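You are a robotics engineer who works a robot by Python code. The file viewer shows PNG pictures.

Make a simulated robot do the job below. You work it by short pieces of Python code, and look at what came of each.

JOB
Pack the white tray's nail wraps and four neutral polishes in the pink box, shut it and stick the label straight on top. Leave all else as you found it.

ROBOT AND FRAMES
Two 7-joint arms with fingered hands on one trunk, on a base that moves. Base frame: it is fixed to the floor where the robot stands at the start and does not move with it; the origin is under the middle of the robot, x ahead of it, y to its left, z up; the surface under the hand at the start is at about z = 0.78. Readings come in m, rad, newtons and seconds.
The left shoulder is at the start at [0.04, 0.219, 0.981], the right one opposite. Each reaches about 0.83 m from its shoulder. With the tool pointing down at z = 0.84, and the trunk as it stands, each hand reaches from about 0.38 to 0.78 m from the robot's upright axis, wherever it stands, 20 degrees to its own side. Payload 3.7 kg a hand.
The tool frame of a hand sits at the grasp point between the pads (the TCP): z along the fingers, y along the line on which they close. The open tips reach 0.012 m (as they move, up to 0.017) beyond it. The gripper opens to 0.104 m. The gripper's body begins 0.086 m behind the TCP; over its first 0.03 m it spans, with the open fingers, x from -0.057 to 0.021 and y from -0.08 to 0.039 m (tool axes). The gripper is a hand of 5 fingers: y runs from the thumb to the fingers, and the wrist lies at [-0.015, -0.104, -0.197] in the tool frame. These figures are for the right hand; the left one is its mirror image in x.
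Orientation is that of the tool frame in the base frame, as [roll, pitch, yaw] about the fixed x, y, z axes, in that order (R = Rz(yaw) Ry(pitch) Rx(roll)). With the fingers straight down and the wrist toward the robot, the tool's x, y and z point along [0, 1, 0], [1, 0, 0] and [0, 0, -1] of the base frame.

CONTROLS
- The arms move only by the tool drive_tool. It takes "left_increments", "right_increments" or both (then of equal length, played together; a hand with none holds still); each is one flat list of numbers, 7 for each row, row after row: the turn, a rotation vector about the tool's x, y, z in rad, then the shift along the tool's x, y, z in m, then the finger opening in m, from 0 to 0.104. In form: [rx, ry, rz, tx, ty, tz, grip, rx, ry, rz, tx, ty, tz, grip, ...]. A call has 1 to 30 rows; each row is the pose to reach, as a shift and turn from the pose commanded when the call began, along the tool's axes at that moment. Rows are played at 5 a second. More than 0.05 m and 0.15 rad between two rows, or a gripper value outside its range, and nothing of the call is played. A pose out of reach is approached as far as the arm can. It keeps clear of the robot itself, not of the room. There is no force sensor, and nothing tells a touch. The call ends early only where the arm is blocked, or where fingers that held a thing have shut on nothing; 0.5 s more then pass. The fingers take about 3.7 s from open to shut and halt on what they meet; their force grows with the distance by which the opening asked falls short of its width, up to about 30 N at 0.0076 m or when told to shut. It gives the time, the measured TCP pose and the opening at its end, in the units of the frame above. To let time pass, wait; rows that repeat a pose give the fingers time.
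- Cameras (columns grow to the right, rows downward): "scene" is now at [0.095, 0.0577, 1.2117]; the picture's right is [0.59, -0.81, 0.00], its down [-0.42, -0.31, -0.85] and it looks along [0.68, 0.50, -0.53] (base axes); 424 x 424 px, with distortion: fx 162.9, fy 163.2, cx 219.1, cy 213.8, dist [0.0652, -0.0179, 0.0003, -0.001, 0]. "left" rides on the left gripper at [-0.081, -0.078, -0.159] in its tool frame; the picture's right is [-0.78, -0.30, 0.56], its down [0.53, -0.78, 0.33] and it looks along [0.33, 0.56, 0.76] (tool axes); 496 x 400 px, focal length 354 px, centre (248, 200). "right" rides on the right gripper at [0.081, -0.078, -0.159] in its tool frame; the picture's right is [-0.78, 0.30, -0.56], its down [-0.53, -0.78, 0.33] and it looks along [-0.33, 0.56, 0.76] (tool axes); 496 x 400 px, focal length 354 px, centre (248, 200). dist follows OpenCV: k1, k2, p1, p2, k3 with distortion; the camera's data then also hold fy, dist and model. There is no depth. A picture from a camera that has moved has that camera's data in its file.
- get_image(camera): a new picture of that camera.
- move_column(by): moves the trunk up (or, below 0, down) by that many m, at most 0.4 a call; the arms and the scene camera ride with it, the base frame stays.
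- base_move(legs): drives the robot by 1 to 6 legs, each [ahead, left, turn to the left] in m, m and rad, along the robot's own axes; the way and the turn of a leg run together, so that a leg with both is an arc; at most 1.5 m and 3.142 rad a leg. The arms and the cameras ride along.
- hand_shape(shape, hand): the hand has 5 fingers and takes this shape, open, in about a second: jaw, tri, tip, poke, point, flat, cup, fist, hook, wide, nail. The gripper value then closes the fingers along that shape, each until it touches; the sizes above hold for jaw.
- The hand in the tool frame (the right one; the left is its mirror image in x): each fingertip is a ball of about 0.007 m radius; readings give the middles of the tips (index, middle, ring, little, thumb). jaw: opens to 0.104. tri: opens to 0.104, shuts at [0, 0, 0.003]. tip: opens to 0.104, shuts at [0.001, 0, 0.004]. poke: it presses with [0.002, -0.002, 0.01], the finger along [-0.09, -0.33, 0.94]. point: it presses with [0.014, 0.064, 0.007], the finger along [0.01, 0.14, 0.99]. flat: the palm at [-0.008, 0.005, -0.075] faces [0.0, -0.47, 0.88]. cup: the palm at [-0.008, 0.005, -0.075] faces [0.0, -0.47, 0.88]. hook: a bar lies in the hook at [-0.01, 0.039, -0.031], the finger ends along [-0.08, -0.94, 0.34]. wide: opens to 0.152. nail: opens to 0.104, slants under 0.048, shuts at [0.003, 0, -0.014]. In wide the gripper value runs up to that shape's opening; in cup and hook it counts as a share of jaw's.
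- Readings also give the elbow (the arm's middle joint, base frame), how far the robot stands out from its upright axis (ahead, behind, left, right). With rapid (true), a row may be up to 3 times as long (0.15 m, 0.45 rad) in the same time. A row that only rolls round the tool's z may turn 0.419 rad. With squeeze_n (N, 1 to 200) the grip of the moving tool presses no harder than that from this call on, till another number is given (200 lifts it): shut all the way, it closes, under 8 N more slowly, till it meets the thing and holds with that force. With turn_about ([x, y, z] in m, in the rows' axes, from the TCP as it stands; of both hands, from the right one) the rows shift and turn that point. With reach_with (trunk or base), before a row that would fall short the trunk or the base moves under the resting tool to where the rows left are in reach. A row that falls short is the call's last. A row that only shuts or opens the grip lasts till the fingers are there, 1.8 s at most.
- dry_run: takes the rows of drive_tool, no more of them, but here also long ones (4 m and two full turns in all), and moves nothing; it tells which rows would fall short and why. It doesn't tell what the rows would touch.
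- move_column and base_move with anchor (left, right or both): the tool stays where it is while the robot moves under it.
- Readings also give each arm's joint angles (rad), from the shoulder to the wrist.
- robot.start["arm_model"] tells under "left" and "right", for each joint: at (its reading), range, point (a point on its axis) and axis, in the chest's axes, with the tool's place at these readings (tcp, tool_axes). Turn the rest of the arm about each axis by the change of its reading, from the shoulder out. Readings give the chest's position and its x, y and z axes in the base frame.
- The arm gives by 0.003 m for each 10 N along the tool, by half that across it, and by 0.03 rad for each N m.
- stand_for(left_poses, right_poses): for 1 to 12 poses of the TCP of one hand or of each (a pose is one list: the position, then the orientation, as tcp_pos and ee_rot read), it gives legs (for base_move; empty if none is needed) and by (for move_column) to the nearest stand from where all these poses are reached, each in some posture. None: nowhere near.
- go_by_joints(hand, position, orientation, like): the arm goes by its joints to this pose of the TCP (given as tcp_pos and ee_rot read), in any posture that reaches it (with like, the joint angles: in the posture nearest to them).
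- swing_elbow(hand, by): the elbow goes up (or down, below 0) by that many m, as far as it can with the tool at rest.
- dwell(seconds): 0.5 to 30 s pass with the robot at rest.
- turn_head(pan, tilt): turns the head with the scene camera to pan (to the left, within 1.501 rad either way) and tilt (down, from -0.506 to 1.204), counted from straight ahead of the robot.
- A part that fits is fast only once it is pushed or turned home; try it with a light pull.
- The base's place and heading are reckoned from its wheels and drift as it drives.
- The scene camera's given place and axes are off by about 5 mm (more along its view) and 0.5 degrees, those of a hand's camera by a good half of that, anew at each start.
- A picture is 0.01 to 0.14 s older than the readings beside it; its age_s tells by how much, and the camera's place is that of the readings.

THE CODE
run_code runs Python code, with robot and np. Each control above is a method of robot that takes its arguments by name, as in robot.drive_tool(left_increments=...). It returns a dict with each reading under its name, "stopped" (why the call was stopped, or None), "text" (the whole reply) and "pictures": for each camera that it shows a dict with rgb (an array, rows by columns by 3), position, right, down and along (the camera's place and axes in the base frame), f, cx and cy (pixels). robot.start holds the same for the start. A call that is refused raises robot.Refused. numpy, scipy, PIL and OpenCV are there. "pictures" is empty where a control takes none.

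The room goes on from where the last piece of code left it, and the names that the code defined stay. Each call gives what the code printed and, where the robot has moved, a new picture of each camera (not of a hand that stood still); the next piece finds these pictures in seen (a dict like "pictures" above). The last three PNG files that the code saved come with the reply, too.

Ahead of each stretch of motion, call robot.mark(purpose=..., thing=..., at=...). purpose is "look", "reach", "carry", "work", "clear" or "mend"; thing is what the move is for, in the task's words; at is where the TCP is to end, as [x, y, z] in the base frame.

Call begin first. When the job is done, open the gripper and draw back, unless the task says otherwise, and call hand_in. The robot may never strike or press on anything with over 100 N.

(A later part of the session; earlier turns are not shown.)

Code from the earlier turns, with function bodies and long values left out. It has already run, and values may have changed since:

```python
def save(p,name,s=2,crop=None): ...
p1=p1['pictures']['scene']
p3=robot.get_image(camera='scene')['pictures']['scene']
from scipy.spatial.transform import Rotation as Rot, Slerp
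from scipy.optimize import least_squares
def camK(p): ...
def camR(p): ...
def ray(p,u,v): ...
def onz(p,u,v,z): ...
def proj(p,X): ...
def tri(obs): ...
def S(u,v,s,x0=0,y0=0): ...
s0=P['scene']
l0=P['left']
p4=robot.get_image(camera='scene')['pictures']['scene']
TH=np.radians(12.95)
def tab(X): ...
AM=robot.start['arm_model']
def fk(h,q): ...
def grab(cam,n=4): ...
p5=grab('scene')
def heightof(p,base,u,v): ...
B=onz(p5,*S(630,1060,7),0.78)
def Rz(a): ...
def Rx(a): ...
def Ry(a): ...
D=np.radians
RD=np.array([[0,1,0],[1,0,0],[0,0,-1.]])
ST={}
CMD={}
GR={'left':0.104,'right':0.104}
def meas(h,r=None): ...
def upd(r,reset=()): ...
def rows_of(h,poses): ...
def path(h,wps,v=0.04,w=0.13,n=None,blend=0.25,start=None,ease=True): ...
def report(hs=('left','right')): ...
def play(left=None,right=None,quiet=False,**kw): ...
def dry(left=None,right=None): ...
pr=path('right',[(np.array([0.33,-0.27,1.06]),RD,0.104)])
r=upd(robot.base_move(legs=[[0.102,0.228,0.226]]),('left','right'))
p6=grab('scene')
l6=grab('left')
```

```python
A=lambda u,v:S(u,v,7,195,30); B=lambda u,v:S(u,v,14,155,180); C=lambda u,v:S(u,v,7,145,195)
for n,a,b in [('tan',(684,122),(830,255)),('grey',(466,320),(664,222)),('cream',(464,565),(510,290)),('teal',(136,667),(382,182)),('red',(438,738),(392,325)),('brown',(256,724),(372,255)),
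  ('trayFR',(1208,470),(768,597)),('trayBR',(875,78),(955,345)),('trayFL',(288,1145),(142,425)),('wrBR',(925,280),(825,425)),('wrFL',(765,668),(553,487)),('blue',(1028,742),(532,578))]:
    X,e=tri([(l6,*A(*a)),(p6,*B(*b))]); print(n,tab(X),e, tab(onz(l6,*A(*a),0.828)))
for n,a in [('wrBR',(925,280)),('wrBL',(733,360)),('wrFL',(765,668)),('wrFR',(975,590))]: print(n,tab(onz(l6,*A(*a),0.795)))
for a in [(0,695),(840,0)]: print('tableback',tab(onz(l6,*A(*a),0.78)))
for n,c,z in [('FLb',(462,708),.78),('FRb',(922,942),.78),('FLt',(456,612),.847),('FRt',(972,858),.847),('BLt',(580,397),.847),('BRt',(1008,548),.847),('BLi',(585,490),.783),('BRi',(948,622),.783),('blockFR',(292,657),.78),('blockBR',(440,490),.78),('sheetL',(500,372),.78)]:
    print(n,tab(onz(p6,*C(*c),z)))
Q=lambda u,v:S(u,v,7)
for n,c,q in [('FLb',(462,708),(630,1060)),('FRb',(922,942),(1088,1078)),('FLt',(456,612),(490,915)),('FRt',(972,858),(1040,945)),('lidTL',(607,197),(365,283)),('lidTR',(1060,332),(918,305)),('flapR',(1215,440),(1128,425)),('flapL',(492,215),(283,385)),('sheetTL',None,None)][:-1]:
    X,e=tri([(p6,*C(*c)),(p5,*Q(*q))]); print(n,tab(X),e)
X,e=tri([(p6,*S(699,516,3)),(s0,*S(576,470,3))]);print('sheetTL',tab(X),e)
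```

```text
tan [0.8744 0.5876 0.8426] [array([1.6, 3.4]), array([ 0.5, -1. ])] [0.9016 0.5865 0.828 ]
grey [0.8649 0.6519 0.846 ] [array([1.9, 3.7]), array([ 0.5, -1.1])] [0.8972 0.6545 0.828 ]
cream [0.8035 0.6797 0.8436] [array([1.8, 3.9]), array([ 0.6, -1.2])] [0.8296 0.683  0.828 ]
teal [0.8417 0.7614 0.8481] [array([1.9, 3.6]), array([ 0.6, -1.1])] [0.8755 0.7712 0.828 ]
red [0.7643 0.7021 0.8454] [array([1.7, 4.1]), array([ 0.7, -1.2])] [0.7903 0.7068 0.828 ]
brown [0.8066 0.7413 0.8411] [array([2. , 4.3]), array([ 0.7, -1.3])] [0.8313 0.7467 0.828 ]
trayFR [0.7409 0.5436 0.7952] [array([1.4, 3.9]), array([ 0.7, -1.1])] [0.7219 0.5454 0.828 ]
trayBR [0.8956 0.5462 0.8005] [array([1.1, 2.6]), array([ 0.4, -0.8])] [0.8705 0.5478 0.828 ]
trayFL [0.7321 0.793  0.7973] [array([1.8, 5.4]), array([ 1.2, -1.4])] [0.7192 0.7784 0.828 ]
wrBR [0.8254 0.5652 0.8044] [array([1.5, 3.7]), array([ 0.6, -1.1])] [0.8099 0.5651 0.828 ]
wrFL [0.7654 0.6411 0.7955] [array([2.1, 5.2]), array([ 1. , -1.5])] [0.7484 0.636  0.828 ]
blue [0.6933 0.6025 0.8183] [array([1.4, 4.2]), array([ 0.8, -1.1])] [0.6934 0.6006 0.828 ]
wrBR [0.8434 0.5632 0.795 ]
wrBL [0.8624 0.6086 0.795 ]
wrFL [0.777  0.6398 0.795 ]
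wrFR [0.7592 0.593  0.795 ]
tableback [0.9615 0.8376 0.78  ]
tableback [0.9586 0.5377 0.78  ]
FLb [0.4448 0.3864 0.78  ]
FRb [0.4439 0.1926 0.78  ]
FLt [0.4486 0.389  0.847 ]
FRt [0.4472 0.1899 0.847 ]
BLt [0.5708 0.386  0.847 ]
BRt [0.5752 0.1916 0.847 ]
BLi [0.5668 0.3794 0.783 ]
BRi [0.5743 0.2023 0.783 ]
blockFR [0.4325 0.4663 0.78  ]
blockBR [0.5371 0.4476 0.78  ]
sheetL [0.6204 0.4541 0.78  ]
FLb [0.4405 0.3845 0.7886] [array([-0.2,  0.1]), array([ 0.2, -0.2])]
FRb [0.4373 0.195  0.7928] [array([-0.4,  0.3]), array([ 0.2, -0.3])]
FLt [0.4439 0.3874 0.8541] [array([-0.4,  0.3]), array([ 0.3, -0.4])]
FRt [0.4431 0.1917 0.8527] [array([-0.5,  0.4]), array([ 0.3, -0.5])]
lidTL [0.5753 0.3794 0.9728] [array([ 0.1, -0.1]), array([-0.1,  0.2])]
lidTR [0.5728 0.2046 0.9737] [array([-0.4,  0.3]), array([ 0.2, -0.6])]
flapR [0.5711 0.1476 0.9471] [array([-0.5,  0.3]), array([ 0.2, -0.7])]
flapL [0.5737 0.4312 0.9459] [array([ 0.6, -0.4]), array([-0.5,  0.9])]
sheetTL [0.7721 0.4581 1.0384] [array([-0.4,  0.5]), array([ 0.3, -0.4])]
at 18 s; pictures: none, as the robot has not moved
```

```python
im=p6['rgb'][340:424,130:310].astype(float); save(np.clip(im*1.8,0,255).astype(np.uint8),'a.png',7)
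RT=Rz(TH)
def W(*X): return RT@np.array(X if len(X)==3 else X[0],float)
def ori(yaw,pitch=0,roll=0):
    # table frame: yaw of tool y from the table normal; pitch tips z toward y; roll about y
    return RT@Rz(D(yaw))@Ry(D(-pitch))@Rx(D(roll))@RD
def chest(): return np.array(ST['chest position']),np.array(ST['chest axes']).T
def ik(h,p,R,q0=None,wq=1e-3):
    c,Rc=chest(); pc=Rc.T@(p-c); Rr=Rc.T@R
    rg=np.array(AM[h]['range']); q0=np.array(ST[h+'_joint angles'] if q0 is None else q0); q0=np.clip(q0,rg[:,0]+.051,rg[:,1]-.051)
    def f(q):
        a,b,_,_=fk(h,q); return np.r_[a-pc,0.2*Rot.from_matrix(b@Rr.T).as_rotvec(),wq*(q-q0)]
    s=least_squares(f,q0,bounds=(rg[:,0]+.05,rg[:,1]-.05))
    pts=fk(h,s.x)[2]@Rc.T+c
    return s.x,np.linalg.norm(s.fun[:6]),np.array([tab(x) for x in pts])
for n,X,yaw in [('wraps',(0.80,0.60,0.795),-20),('wraps',(0.80,0.60,0.795),70),('tan',(0.88,0.588,0.835),5),('grey',(0.87,0.652,0.835),15),('brown',(0.81,0.742,0.835),20),('brown',(0.81,0.742,0.835),-10)]:
    for pit in (0,8):
        q,e,pts=ik('left',W(X),ori(yaw,pit)); print(n,yaw,pit,q.round(2),round(e,4),pts[1],pts[3],pts[5])
for pit in (0,5,10):
    dry(left=[(W(0.7,0.65,0.95),ori(10,pit),0.1),(W(0.87,0.652,0.88),ori(15,pit),0.1),(W(0.87,0.652,0.835),ori(15,pit),0.1)])
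```

```text
wraps -20 0 [ 1.19  0.67 -0.84  0.75  1.29 -1.07 -0.46] 0.0 [0.1696 0.4355 1.0605] [0.4155 0.6186 0.9769] [0.707  0.6498 0.9922]
wraps -20 8 [ 1.07  0.75 -0.77  0.91  1.33 -0.94 -0.44] 0.0 [0.1696 0.4355 1.0605] [0.3898 0.6401 0.9573] [0.6821 0.6588 0.9758]
wraps 70 0 [ 1.32  0.43 -1.14  0.68  0.54 -1.5   1.44] 0.0 [0.1696 0.4355 1.0605] [0.4595 0.548  0.9948] [0.7501 0.507  0.9922]
wraps 70 8 [ 1.27  0.44 -1.15  0.78  0.39 -1.54  1.53] 0.0 [0.1696 0.4355 1.0605] [0.4555 0.5498 0.9819] [0.7411 0.4822 0.9758]
tan 5 0 [ 1.48  0.32 -0.98  0.13  1.08 -0.88 -0.13] 0.0106 [0.1696 0.4355 1.0605] [0.4766 0.5158 1.0439] [0.7604 0.5894 1.0289]
tan 5 8 [ 1.35  0.47 -0.96  0.5   0.99 -0.84  0.06] 0.0 [0.1696 0.4355 1.0605] [0.4563 0.5626 1.009 ] [0.7483 0.5915 1.0158]
grey 15 0 [ 1.48  0.39 -1.02  0.13  1.05 -0.86 -0.  ] 0.0137 [0.1696 0.4355 1.0605] [0.4698 0.5383 1.0434] [0.7473 0.6327 1.0278]
grey 15 8 [ 1.37  0.52 -0.98  0.42  0.94 -0.83  0.16] 0.0001 [0.1696 0.4355 1.0605] [0.452  0.5742 1.0157] [0.7396 0.6326 1.0158]
brown 20 0 [ 1.42  0.63 -0.97  0.32  1.04 -0.96  0.01] 0.0001 [0.1696 0.4355 1.0605] [0.4364 0.6057 1.0313] [0.7066 0.7203 1.0322]
brown 20 8 [ 1.22  0.79 -0.86  0.74  0.9  -0.91  0.24] 0.0 [0.1696 0.4355 1.0605] [0.3962 0.6478 0.9929] [0.6819 0.7114 1.0158]
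brown -10 0 [ 1.45  0.61 -0.77  0.13  1.28 -1.01 -0.8 ] 0.0189 [0.1696 0.4355 1.0605] [0.4388 0.6036 1.0437] [0.6876 0.7585 1.0284]
brown -10 8 [ 1.42  0.64 -0.72  0.14  1.39 -0.96 -0.9 ] 0.0063 [0.1696 0.4355 1.0605] [0.433  0.6117 1.0362] [0.6769 0.7735 1.0146]
left hand would fall short: row 2, 3 (row 2: the arm is stretched; short by 0.019 m and 0.017 rad; no clear posture reaches the last pose from here; it does with the base 0.1 m ahead and 0.0 to the left; it does with the tool turned by [0.244, -0.454, 0.0] rad about the base axes; with reach_with the robot looks for a place from which the rows are in reach)
left fingertips at the last pose, as now bent (base frame): [[0.755, 0.852, 0.832], [0.748, 0.867, 0.831], [0.741, 0.882, 0.835], [0.731, 0.894, 0.854], [0.649, 0.802, 0.833]]
every row is in reach
left fingertips at the last pose, as now bent (base frame): [[0.755, 0.852, 0.837], [0.748, 0.867, 0.837], [0.741, 0.882, 0.841], [0.729, 0.893, 0.859], [0.649, 0.802, 0.828]]
every row is in reach
left fingertips at the last pose, as now bent (base frame): [[0.755, 0.851, 0.842], [0.748, 0.867, 0.842], [0.74, 0.882, 0.846], [0.727, 0.892, 0.864], [0.65, 0.802, 0.823]]
at 18 s; pictures: scene, a.png
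```

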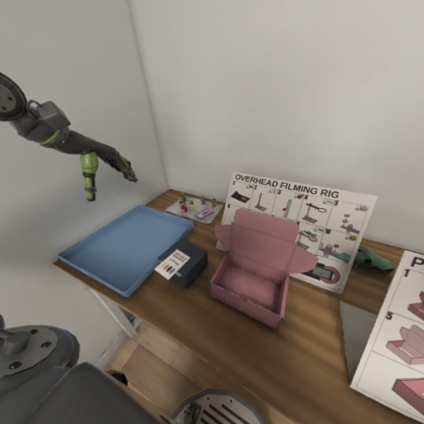

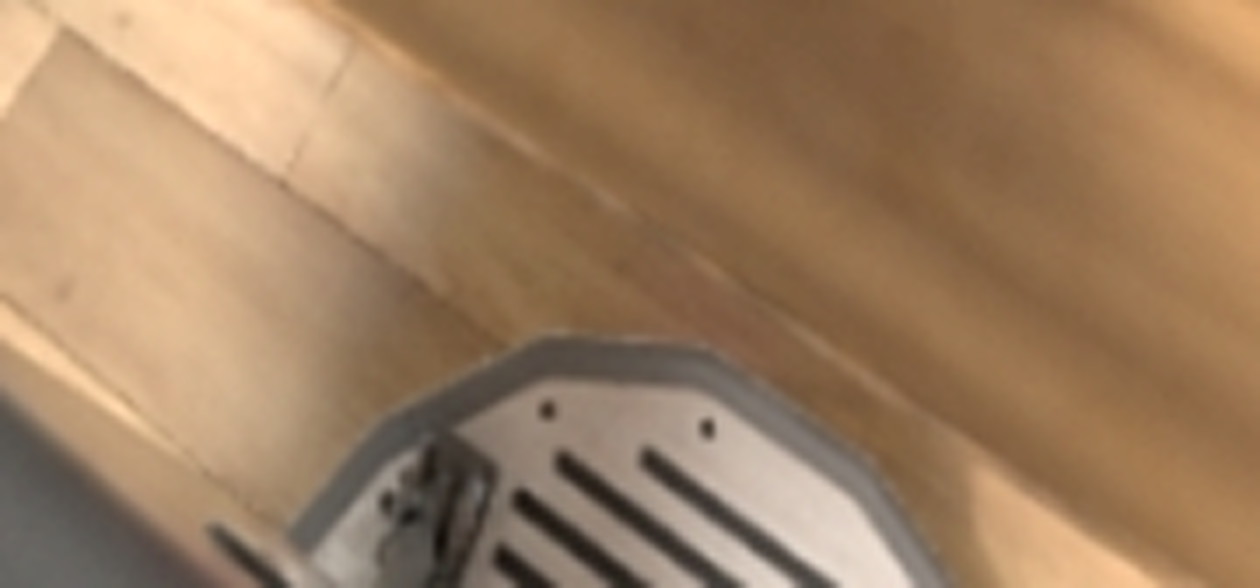

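```python
def torobot(p,xyh,dz=0):
    R=Rz(xyh[2]); q=dict(p); q['position']=R.T@(np.array(p['position'])-[xyh[0],xyh[1],dz])
    for k in('right','down','along'): q[k]=R.T@p[k]
    return q
cx=ST['chest position']
for dz in (0,0.04,0.08):
    q6=torobot(p6,[cx[0],cx[1],0.215],dz)
    for d in ((548,410),(708,428)):
        print(dz,d,tri([(q6,*S(*d,7,130,340)),(p1,*S(439,522,6,160,330))]),tri([(q6,*S(*d,7,130,340)),(p5,*S(662,779,3))]))
q6=torobot(p6,[cx[0],cx[1],0.215],0)
for z in (0.2,0.4,0.6,0.8,1.0): print(z,[onz(q6,*S(*d,7,130,340),z) for d in ((548,410),(708,428),(545,333),(712,347),(868,462))])
```

```text
0 (548, 410) (array([0.0736, 0.0094, 1.643 ]), [array([ 0.7, -2.1]), array([0.6, 1.9])]) (array([0.1028, 0.0374, 1.0912]), [array([13.9, 41.9]), array([-28.9, -35.3])])
0 (708, 428) (array([0.0392, 0.0385, 1.9499]), [array([-2. ,  3.6]), array([-0.3, -4.6])]) (array([0.1918, 0.038 , 0.4148]), [array([-0.4,  0.1]), array([ 0.3, -0.1])])
0.04 (548, 410) (array([0.0735, 0.0078, 1.6244]), [array([ 0.2, -0.6]), array([0.2, 0.6])]) (array([0.1009, 0.0355, 1.0958]), [array([16.7, 50. ]), array([-27.9, -34. ])])
0.04 (708, 428) (array([0.0383, 0.038 , 1.9373]), [array([-2.4,  4.3]), array([-0.4, -5.8])]) (array([0.1817, 0.0372, 0.4773]), [array([-0.,  0.]), array([ 0., -0.])])
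0.08 (548, 410) (array([0.0735, 0.0061, 1.6058]), [array([-0.2,  0.8]), array([-0.3, -0.8])]) (array([0.0989, 0.0336, 1.1004]), [array([22.2, 65.7]), array([-26.6, -32.5])])
0.08 (708, 428) (array([0.0374, 0.0375, 1.9246]), [array([-2.8,  5. ]), array([-0.5, -7.1])]) (array([0.1717, 0.0365, 0.5399]), [array([ 0.4, -0.1]), array([-0.3,  0.1])])
0.2 [array([0.1787, 0.1283, 0.2   ]), array([0.2151, 0.0364, 0.2   ]), array([0.2058, 0.1456, 0.2   ]), array([0.2469, 0.0468, 0.2   ]), array([ 0.2451, -0.0556,  0.2   ])]
0.4 [array([0.1644, 0.1118, 0.4   ]), array([0.1941, 0.0369, 0.4   ]), array([0.1865, 0.126 , 0.4   ]), array([0.22  , 0.0454, 0.4   ]), array([ 0.2186, -0.0381,  0.4   ])]
0.6 [array([0.1501, 0.0954, 0.6   ]), array([0.1731, 0.0374, 0.6   ]), array([0.1672, 0.1063, 0.6   ]), array([0.1931, 0.044 , 0.6   ]), array([ 0.192 , -0.0206,  0.6   ])]
0.8 [array([0.1359, 0.0789, 0.8   ]), array([0.1521, 0.0379, 0.8   ]), array([0.148 , 0.0867, 0.8   ]), array([0.1663, 0.0426, 0.8   ]), array([ 0.1655, -0.0031,  0.8   ])]
1.0 [array([0.1216, 0.0625, 1.    ]), array([0.1311, 0.0384, 1.    ]), array([0.1287, 0.067 , 1.    ]), array([0.1394, 0.0412, 1.    ]), array([0.139 , 0.0144, 1.    ])]
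at 18 s; pictures: none, as the robot has not moved
```

```python
tgt=W(0.765,0.63,0.905)
robot.mark(purpose="reach", thing="the white tray's nail wraps", at=list(tgt))
r=upd(robot.hand_shape(shape='tri',hand='left')); print(r['left_fingertips'],r['left_finger_gap'])
pl=path('left',[(tgt,ori(15),0.07)])
dry(left=pl)
r=play(left=pl); print(r['left_fingertips'])
l7=grab('left'); l7['tcp']=meas('left'); l7['tips']=np.array(ST['left_fingertips']); save(l7,'l.png',3)
p7=grab('scene'); save(p7,'s.png',6,(60,120,260,280))
```

```text
[[-0.0092, 0.0581, 0.0027], [0.009, 0.0586, 0.0037], [0.0252, -0.0082, -0.0497], [0.0375, -0.0083, -0.0546], [-0.0003, -0.0598, 0.0017]] 0.102
every row is in reach
left fingertips at the last pose, as now bent (base frame): [[0.659, 0.804, 0.902], [0.651, 0.82, 0.901], [0.585, 0.803, 0.956], [0.579, 0.813, 0.961], [0.552, 0.757, 0.904]]
left T [0.7636 0.6297 0.9065] err [-0.0014 -0.0003  0.0015] rot [ 0.003  0.005 -0.003] gap 0.0711 elb [0.3796 0.6395 1.1892] q [-0.93  2.41  0.51  1.23  1.85 -0.67  0.63]
[[-0.0077, 0.0414, 0.0037], [0.0081, 0.0413, 0.0032], [0.0248, -0.007, -0.0549], [0.0373, -0.0078, -0.0615], [0.0007, -0.0431, 0.0031]]
at 22 s; pictures: scene, left, l.png, s.png
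```

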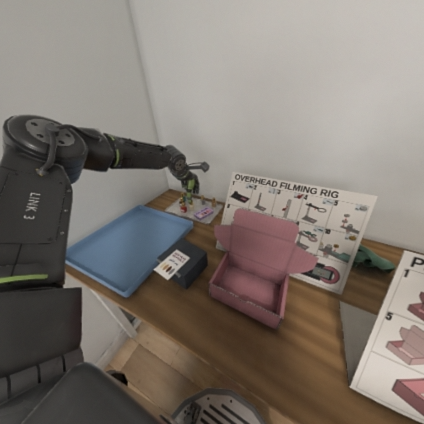

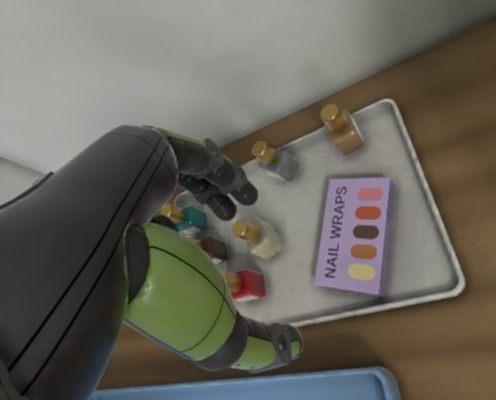

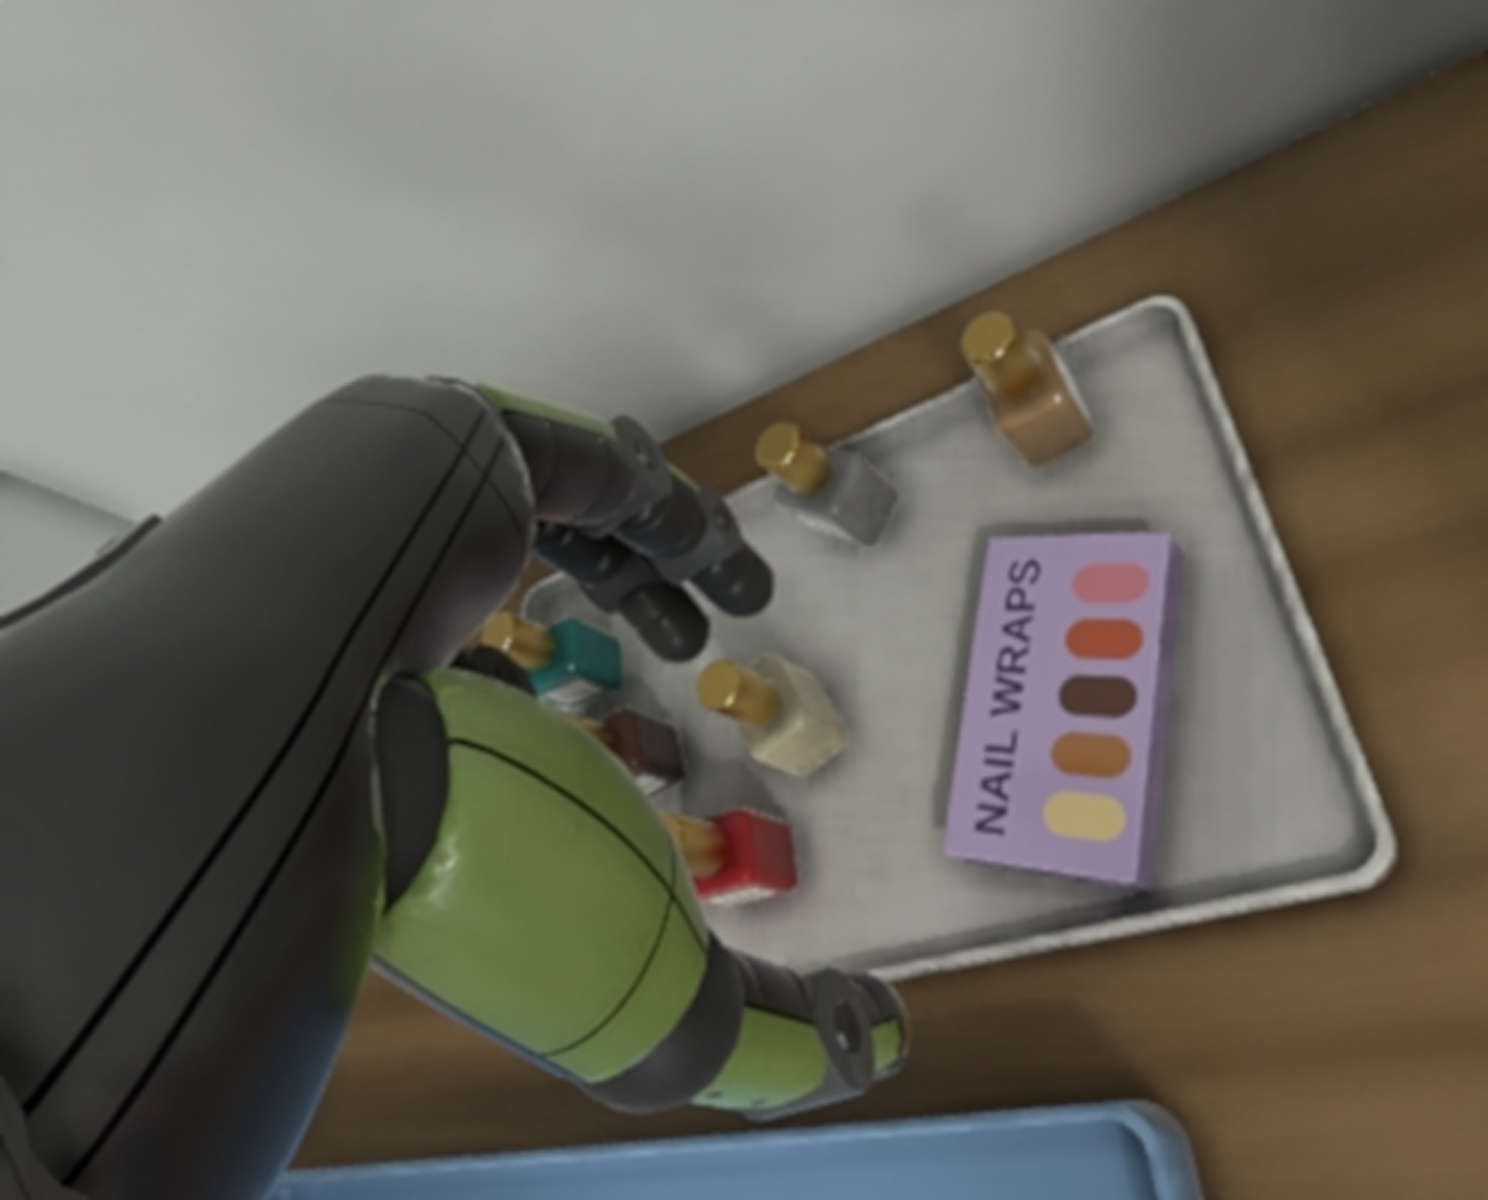

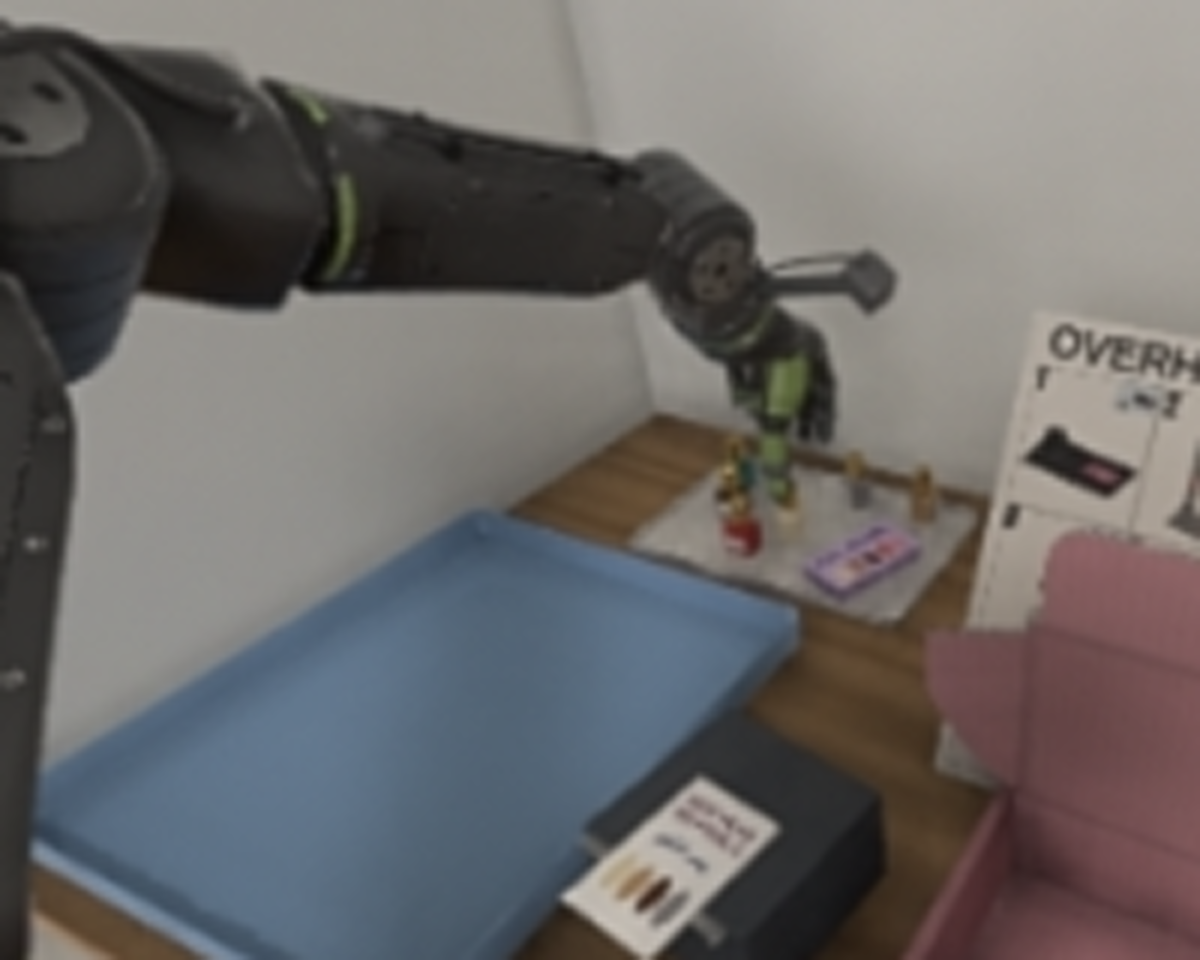

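```python
def corr(p,x,pp=None,base=None):
    R=camR(p); q=dict(p); pos=np.array(p['position'])+R@x[:3]; R2=R@Rot.from_rotvec(x[3:6]).as_matrix()
    if pp is not None: pos=pos+pp[:3]; R2=Rot.from_rotvec(pp[3:]).as_matrix()@R2
    if base is not None: pos=Rz(base[2])@pos+[base[0],base[1],0]; R2=Rz(base[2])@R2
    q['position']=pos; q['right'],q['down'],q['along']=R2.T; return q
PICS={'l0':(l0,'left',0),'s0':(s0,'scene',0),'p3':(p3,'scene',0),'p4':(p4,'scene',0),'p5':(p5,'scene',0),'p6':(p6,'scene',1),'l6':(l6,'left',1),'l7':(l7,'left',1),'p7':(p7,'scene',1)}
OBS={}; FIX=[]
def ob(n,**k):
    OBS.setdefault(n,{}).update(k)
L3=lambda u,v:S(u,v,3)
for n,a,b,c in [('tan',(684,122),(830,255),(990,338)),('grey',(466,320),(664,222),(778,445)),('cream',(464,565),(510,290),(720,684)),('teal',(136,667),(382,182),(497,632)),('red',(438,738),(392,325),None),('brown',(256,724),(372,255),None),
  ('trayFR',(1208,470),(768,597),(1383,868)),('trayBR',(875,78),(955,345),(1172,302)),('trayFL',(288,1145),(142,425),None),('wrBR',(925,280),(825,425),(1168,533)),('wrFL',(765,668),(553,487),(945,854)),('wrBL',(733,360),None,(988,538)),('wrFR',(975,590),None,(1137,882)),('blue',(1028,742),(532,578),(1158,1108))]:
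    ob(n,l6=A(*a))
    if b: ob(n,p6=B(*b))
    if c: ob(n,l7=L3(*c))
ob('FLt',p6=C(456,612),p5=Q(490,915),l0=S(635,590,2),s0=S(495,703,3),p3=S(717,722,3))
ob('FRt',p6=C(972,858),p5=Q(1040,945))
ob('FLb',p6=C(462,708),p5=Q(630,1060),l0=S(688,607,2),s0=S(501,747,3),p3=S(718,765,3))
ob('FRb',p6=C(922,942),p5=Q(1088,1078),s0=S(641,795,3),p3=S(862,870,3),p4=S(1043,624,3))
ob('BLt',p6=C(580,397),l0=S(502,402,2),s0=S(556,651,3),p3=S(787,686,3))
ob('BRt',p6=C(1008,548),l0=S(778,136,2),s0=S(689,683,3),p3=S(934,760,3))
ob('BRi',p6=C(948,622),l0=S(795,222,2))
ob('lidTL',p6=C(607,197),p5=Q(365,283)); ob('lidTR',p6=C(1060,332),p5=Q(918,305))
ob('flapR',p6=C(1215,440),p5=Q(1128,425)); ob('flapL',p6=C(492,215),p5=Q(283,385))
ob('sheetL',p6=C(500,372),l6=S(968,224,2),l0=S(455,459,2))
ob('sheetTL',p6=S(699,516,3),s0=S(576,470,3),l0=S(46,136,2),p3=S(845,510,3))
ob('blkBL',p6=C(268,305),l6=S(845,358,2)); ob('blkBR',p6=C(436,403),l0=S(445,524,2),p5=Q(410,742))
pt,Rt=l7['tcp']
FIX+=[('l7',pt+Rt@l7['tips'][0],L3(738,581),2.),('l7',pt+Rt@l7['tips'][1],L3(675,626),2.)]
CAL={'left':np.zeros(6),'right':np.zeros(6),'scene':np.zeros(6)}; PT={}
def ba(cur=1,verbose=True):
    names=list(OBS); pk=list(PICS); cams=['left','right','scene']; eps=sorted({v[2] for v in PICS.values()}-{cur})
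    X0=[PT[n] if n in PT else tri([(PICS[k][0],*uv) for k,uv in OBS[n].items()])[0] for n in names]
    n1=18+3*len(eps); n2=n1+6*len(pk)
    x0=np.r_[np.zeros(n2),np.ravel(X0)]
    def cam(x):
        return {k:corr(PICS[k][0],x[6*cams.index(PICS[k][1]):][:6],x[n1+6*i:][:6],None if PICS[k][2]==cur else x[18+3*eps.index(PICS[k][2]):][:3]) for i,k in enumerate(pk)}
    idx={k:[(i,OBS[n][k]) for i,n in enumerate(names) if k in OBS[n]] for k in pk}
    def f(x):
        cs=cam(x); X=x[n2:].reshape(-1,3); res=[]
        for k in pk:
            if idx[k]: res+=list(np.ravel(proj(cs[k],X[[i for i,_ in idx[k]]])-[uv for _,uv in idx[k]])/0.6)
        for k,Xf,uv,sg in FIX: res+=list((proj(cs[k],Xf)[0]-uv)/sg)
        sg=np.r_[[.003]*3+[.005]*3,[.003]*3+[.005]*3,[.005,.005,.008]+[.009]*3,[.01,.01,.02]*len(eps),([.0005]*3+[.0015]*3)*len(pk)]
        return np.r_[res,x[:n2]/sg]
    s=least_squares(f,x0,x_scale=0.003,loss='soft_l1',f_scale=2.,max_nfev=15); x=s.x
    sd=np.sqrt(np.diag(np.linalg.inv(s.jac.T@s.jac)))
    for i,c in enumerate(cams): CAL[c]=x[6*i:6*i+6]; print(c,CAL[c],'+-',sd[6*i:6*i+6])
    print('base',x[18:n1],'cost',s.cost)
    cs=cam(x)
    for i,n in enumerate(names):
        PT[n]=x[n2+3*i:][:3]
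        if verbose: print(n,tab(PT[n]),'+-',sd[n2+3*i:][:3],'maxres %.1f'%max(np.abs(proj(cs[k],PT[n])[0]-uv).max() for k,uv in OBS[n].items()))
    for k,Xf,uv,sg in FIX: print('fix',k,proj(cs[k],Xf)[0]-uv)
    return cs
CS=ba()
```

```text
left [-0.0002  0.0038  0.0013  0.0036  0.0015 -0.0037] +- [0.0012 0.0013 0.0024 0.0034 0.0032 0.0034]
right [-0.  0.  0. -0. -0. -0.] +- [0.003 0.003 0.003 0.005 0.005 0.005]
scene [ 0.0013 -0.0004  0.0027  0.0109  0.0076  0.001 ] +- [0.0028 0.0024 0.0019 0.0038 0.0038 0.0025]
base [ 0.0034 -0.0018  0.0019] cost 35.88735312428642
tan [0.8874 0.5878 0.8386] +- [0.003  0.0023 0.0042] maxres 0.3
grey [0.8853 0.6547 0.8375] +- [0.0023 0.0026 0.0036] maxres 0.5
cream [0.8183 0.6821 0.8373] +- [0.0015 0.0022 0.003 ] maxres 0.2
teal [0.8632 0.7683 0.8376] +- [0.0017 0.0028 0.003 ] maxres 0.5
red [0.7742 0.7035 0.8426] +- [0.0054 0.0038 0.0065] maxres 0.1
brown [0.8192 0.7439 0.8373] +- [0.0065 0.0049 0.0071] maxres 0.1
trayFR [0.7456 0.5442 0.7973] +- [0.0013 0.0017 0.0031] maxres 0.7
trayBR [0.9034 0.546  0.7994] +- [0.0035 0.0021 0.005 ] maxres 0.6
trayFL [0.7407 0.7927 0.7979] +- [0.0056 0.0059 0.0085] maxres 0.5
wrBR [0.8343 0.5646 0.803 ] +- [0.002  0.0019 0.0039] maxres 0.2
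wrFL [0.7677 0.6395 0.8031] +- [0.0013 0.0019 0.003 ] maxres 1.0
wrBL [0.8493 0.6093 0.8063] +- [0.0021 0.0022 0.0039] maxres 0.1
wrFR [0.7516 0.5939 0.8024] +- [0.0013 0.0018 0.0031] maxres 0.1
blue [0.7046 0.6    0.8092] +- [0.0012 0.0017 0.0028] maxres 1.7
FLt [0.4542 0.3853 0.8512] +- [0.0019 0.0022 0.0033] maxres 1.0
FRt [0.4538 0.1886 0.8496] +- [0.003  0.0019 0.0041] maxres 0.0
FLb [0.4544 0.3851 0.7826] +- [0.0018 0.0022 0.0037] maxres 0.6
FRb [0.4491 0.1913 0.7894] +- [0.0028 0.0021 0.0043] maxres 1.3
BLt [0.5846 0.3845 0.8489] +- [0.0036 0.0027 0.0049] maxres 1.0
BRt [0.5766 0.1902 0.8556] +- [0.0031 0.0018 0.0036] maxres 0.7
BRi [0.5699 0.2024 0.7992] +- [0.0085 0.0021 0.012 ] maxres 0.7
lidTL [0.5875 0.3781 0.972 ] +- [0.0041 0.0039 0.0034] maxres 0.3
lidTR [0.5824 0.2011 0.9739] +- [0.0041 0.0021 0.0032] maxres 0.1
flapR [0.5804 0.1435 0.9475] +- [0.0042 0.0019 0.0035] maxres 0.1
flapL [0.5873 0.4303 0.9446] +- [0.0044 0.0052 0.0039] maxres 1.0
sheetL [0.6308 0.4516 0.7842] +- [0.0023 0.0017 0.0038] maxres 0.4
sheetTL [0.7778 0.4525 1.0457] +- [0.0084 0.0055 0.0034] maxres 0.5
blkBL [0.5688 0.5576 0.8477] +- [0.0023 0.0018 0.0046] maxres 0.1
blkBR [0.5501 0.4501 0.8513] +- [0.0027 0.0033 0.0042] maxres 1.4
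fix l7 [-0.2738  1.138 ]
fix l7 [ 0.4723 -0.2143]
at 22 s; pictures: none, as the robot has not moved
```

```python
c7=CS['l7']
for uv in [(900,975),(1000,957),(1100,937),(1300,897)]: print('rim',tab(onz(c7,*L3(*uv),0.7975)))
for uv in [(1168,533),(988,538),(945,854),(1137,882)]: print('wr',tab(onz(c7,*L3(*uv),0.8035)))
Bt=onz(c7,*L3(1168,533),0.8035); print('wr bottom',tab(heightof(c7,Bt,*L3(1185,550))))
Rw=ori(-20,0,20); print(RT.T@Rw)
wc=np.array([0.8010,0.6018]); xw=np.array([np.sin(D(20)),np.cos(D(20))])
g=wc+0.007*xw
pre=W(g[0],g[1],0.845)
robot.mark(purpose="reach", thing="the nail wraps", at=list(W(g[0],g[1],0.80)))
pl=path('left',[(W(g[0],g[1],0.875),Rw,0.099),(pre,Rw,0.099)],v=0.02,w=0.11)
t=dry(left=pl)
def shot(h,name='l.png',s=3,n=3):
    p=grab(h,n); p['tcp']=meas(h); p['tips']=np.array(ST[h+'_fingertips']); 
    if name: save(p,name,s)
    return p
if 'every row' in t and (RT.T@Rw)[1,2]>0:
    r=play(left=pl); print(r['left_fingertips'])
    l8=shot('left')
```

```text
rim [0.741  0.6599 0.7975]
rim [0.7412 0.632  0.7975]
rim [0.7418 0.6065 0.7975]
rim [0.7428 0.5617 0.7975]
wr [0.834  0.5646 0.8035]
wr [0.8509 0.6102 0.8035]
wr [0.7675 0.6393 0.8035]
wr [0.7514 0.5936 0.8035]
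wr bottom [0.8342 0.5634 0.7901]
[[ 0.3214  0.9397  0.117 ]
 [ 0.883  -0.342   0.3214]
 [ 0.342   0.     -0.9397]]
every row is in reach
left fingertips at the last pose, as now bent (base frame): [[0.687, 0.761, 0.839], [0.689, 0.777, 0.845], [0.64, 0.778, 0.906], [0.64, 0.787, 0.916], [0.603, 0.778, 0.843]]
left T [0.8025 0.6089 0.8445] err [-0.0009  0.0005 -0.0005] rot [0.002 0.007 0.005] gap 0.0962 elb [0.4158 0.6186 1.1495] q [-1.16  2.48  0.61  1.12  1.86 -0.47 -0.04]
[[-0.009, 0.0567, 0.004], [0.0094, 0.0562, 0.0037], [0.0248, -0.007, -0.0549], [0.0373, -0.0078, -0.0615], [-0.0006, -0.0573, 0.0021]]
at 25 s; pictures: scene, left, l.png
```

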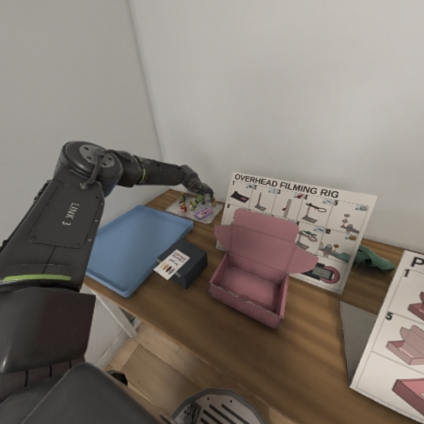

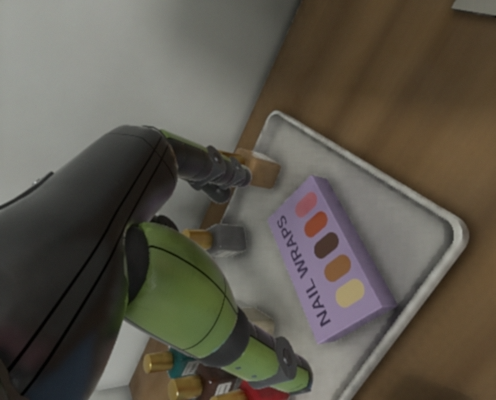

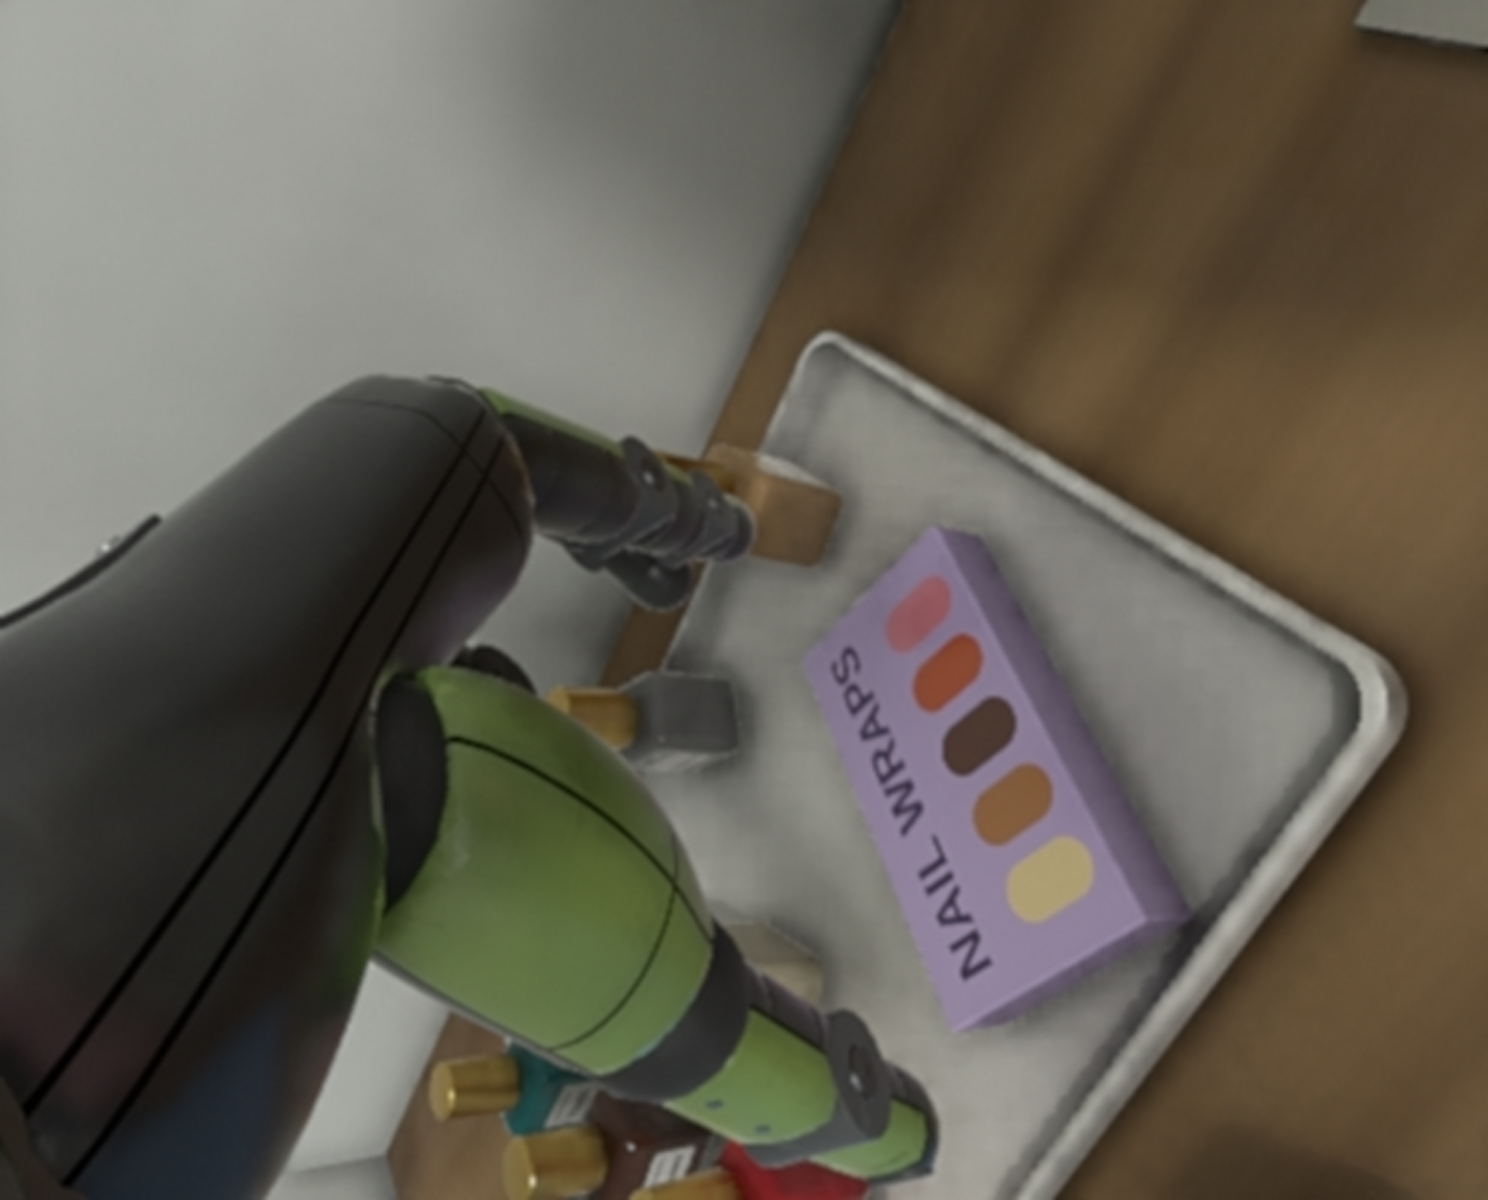

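```python
PICS['l8']=(l8,'left',1)
for n,uv in dict(wrBR=(936,526),wrBL=(801,660),wrFL=(955,1030),wrFR=(1146,918),trayBR=(826,337),trayFR=(1378,688),teal=(441,1091),brown=(520,1170)).items(): ob(n,l8=L3(*uv))
ob('wrBRb',l8=L3(980,541),l7=L3(1185,550))
ob('tanA',l8=L3(841,494),l7=L3(1096,432)); ob('tanB',l8=L3(817,568),l7=L3(1037,469))
ob('greyA',l8=L3(735,680),l7=L3(898,492)); ob('greyB',l8=L3(739,755),l7=L3(871,547))
CS=ba()
c8=CS['l8']; Bt=PT['wrFR']; print(tab(heightof(c8,Bt,*L3(1192,916))))
```

```text
left [-0.0004  0.0042  0.0017  0.0023  0.002  -0.0045] +- [0.0011 0.0011 0.002  0.0027 0.0029 0.0033]
right [ 0.  0.  0. -0.  0. -0.] +- [0.003 0.003 0.003 0.005 0.005 0.005]
scene [ 0.0011 -0.0006  0.0028  0.009   0.0075  0.0009] +- [0.0028 0.0024 0.0018 0.0036 0.0037 0.0024]
base [ 0.003  -0.0025  0.0016] cost 51.21554632850144
tan [0.89   0.5887 0.8347] +- [0.0027 0.0018 0.0034] maxres 0.3
grey [0.8871 0.6561 0.8343] +- [0.0022 0.0021 0.003 ] maxres 0.7
cream [0.8191 0.6833 0.8346] +- [0.0014 0.0018 0.0025] maxres 0.3
teal [0.8643 0.7701 0.8349] +- [0.0014 0.0022 0.0021] maxres 0.7
red [0.7755 0.7049 0.8392] +- [0.0054 0.0036 0.0062] maxres 0.1
brown [0.8222 0.7459 0.8337] +- [0.0014 0.0021 0.0021] maxres 0.4
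trayFR [0.747  0.5437 0.7936] +- [0.0013 0.0013 0.0026] maxres 1.5
trayBR [0.91   0.5464 0.7901] +- [0.0025 0.0015 0.0028] maxres 0.9
trayFL [0.7419 0.7947 0.7939] +- [0.0055 0.0056 0.0082] maxres 0.4
wrBR [0.8363 0.565  0.7984] +- [0.0017 0.0013 0.0025] maxres 0.3
wrFL [0.7686 0.6404 0.7994] +- [0.0012 0.0015 0.0022] maxres 0.9
wrBL [0.8521 0.6108 0.8004] +- [0.0016 0.0016 0.0025] maxres 0.6
wrFR [0.752  0.5943 0.7999] +- [0.0011 0.0013 0.0023] maxres 0.2
blue [0.7046 0.6004 0.8067] +- [0.0011 0.0013 0.0024] maxres 1.9
FLt [0.4536 0.3851 0.85  ] +- [0.0018 0.002  0.0029] maxres 1.0
FRt [0.4534 0.1882 0.8486] +- [0.0029 0.0019 0.0038] maxres 0.0
FLb [0.4537 0.3848 0.7815] +- [0.0018 0.0021 0.0033] maxres 0.5
FRb [0.4485 0.1907 0.7884] +- [0.0027 0.002  0.0039] maxres 1.4
BLt [0.5845 0.3845 0.8473] +- [0.0036 0.0026 0.0046] maxres 1.0
BRt [0.5764 0.1896 0.8543] +- [0.003  0.0017 0.0032] maxres 0.6
BRi [0.5695 0.2019 0.7979] +- [0.0084 0.002  0.0118] maxres 0.7
lidTL [0.5876 0.3781 0.9707] +- [0.004  0.0038 0.0031] maxres 0.3
lidTR [0.5826 0.2008 0.9726] +- [0.004  0.0021 0.0029] maxres 0.1
flapR [0.5804 0.1431 0.9462] +- [0.0041 0.0018 0.0031] maxres 0.1
flapL [0.5873 0.4303 0.9432] +- [0.0044 0.0052 0.0036] maxres 1.0
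sheetL [0.6306 0.4518 0.7823] +- [0.0022 0.0013 0.0033] maxres 0.3
sheetTL [0.778  0.4527 1.0444] +- [0.0084 0.0055 0.0032] maxres 0.5
blkBL [0.5686 0.5579 0.8456] +- [0.0022 0.0014 0.0043] maxres 0.1
blkBR [0.5497 0.4501 0.8498] +- [0.0026 0.0031 0.0038] maxres 1.5
wrBRb [0.8367 0.565  0.7834] +- [0.002  0.0016 0.0031] maxres 1.2
tanA [0.8803 0.5772 0.787 ] +- [0.0021 0.0016 0.0028] maxres 0.1
tanB [0.8757 0.5963 0.7871] +- [0.0021 0.0017 0.0028] maxres 0.4
greyA [0.8911 0.6425 0.7811] +- [0.0022 0.0021 0.003 ] maxres 0.2
greyB [0.8729 0.6546 0.784 ] +- [0.002  0.0022 0.003 ] maxres 0.6
fix l7 [-0.7193  0.6761]
fix l7 [-0.0491 -0.6621]
[0.7518 0.5946 0.7857]
at 25 s; pictures: none, as the robot has not moved
```

```python
yw=-19.4; Rw=ori(yw,0,17)
wc=np.array([0.8022,0.6026]); xw=np.array([-np.sin(D(yw)),np.cos(D(yw))]); yv=np.array([np.cos(D(yw)),np.sin(D(yw))])
g=wc+0.006*xw+0.0015*yv
robot.mark(purpose="reach", thing="the nail wraps", at=list(W(g[0],g[1],0.7988)))
play(left=path('left',[(W(g[0],g[1],0.7988),Rw,0.099)],v=0.012))
def grip(h,g,n=1,**kw):
    return play(**{h:[(CMD[h][0],CMD[h][1],g)]*n},**kw)
l9=shot('left','a.png',2)
r=grip('left',0.078,1,squeeze_n=9); print(r['left_fingertips'])
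l10=shot('left')
```

```text
left T [0.8012 0.606  0.8222] err [-0.0044 -0.0018  0.0234] rot [ 0.03  -0.004 -0.003] gap 0.0962 elb [0.4293 0.5997 1.1506] q [-1.16  2.56  0.41  1.1   2.16 -0.33 -0.17]
left T [0.8012 0.6059 0.8222] err [-0.0045 -0.0019  0.0234] rot [ 0.03  -0.003 -0.003] gap 0.0795 elb [0.4293 0.5997 1.1506] q [-1.16  2.56  0.42  1.1   2.16 -0.33 -0.17]
[[-0.0097, 0.0473, 0.0037], [0.0083, 0.0464, 0.0041], [0.0248, -0.007, -0.0549], [0.0373, -0.0078, -0.0615], [0.0006, -0.0469, 0.0027]]
at 28 s; pictures: scene, left, a.png, l.png
```

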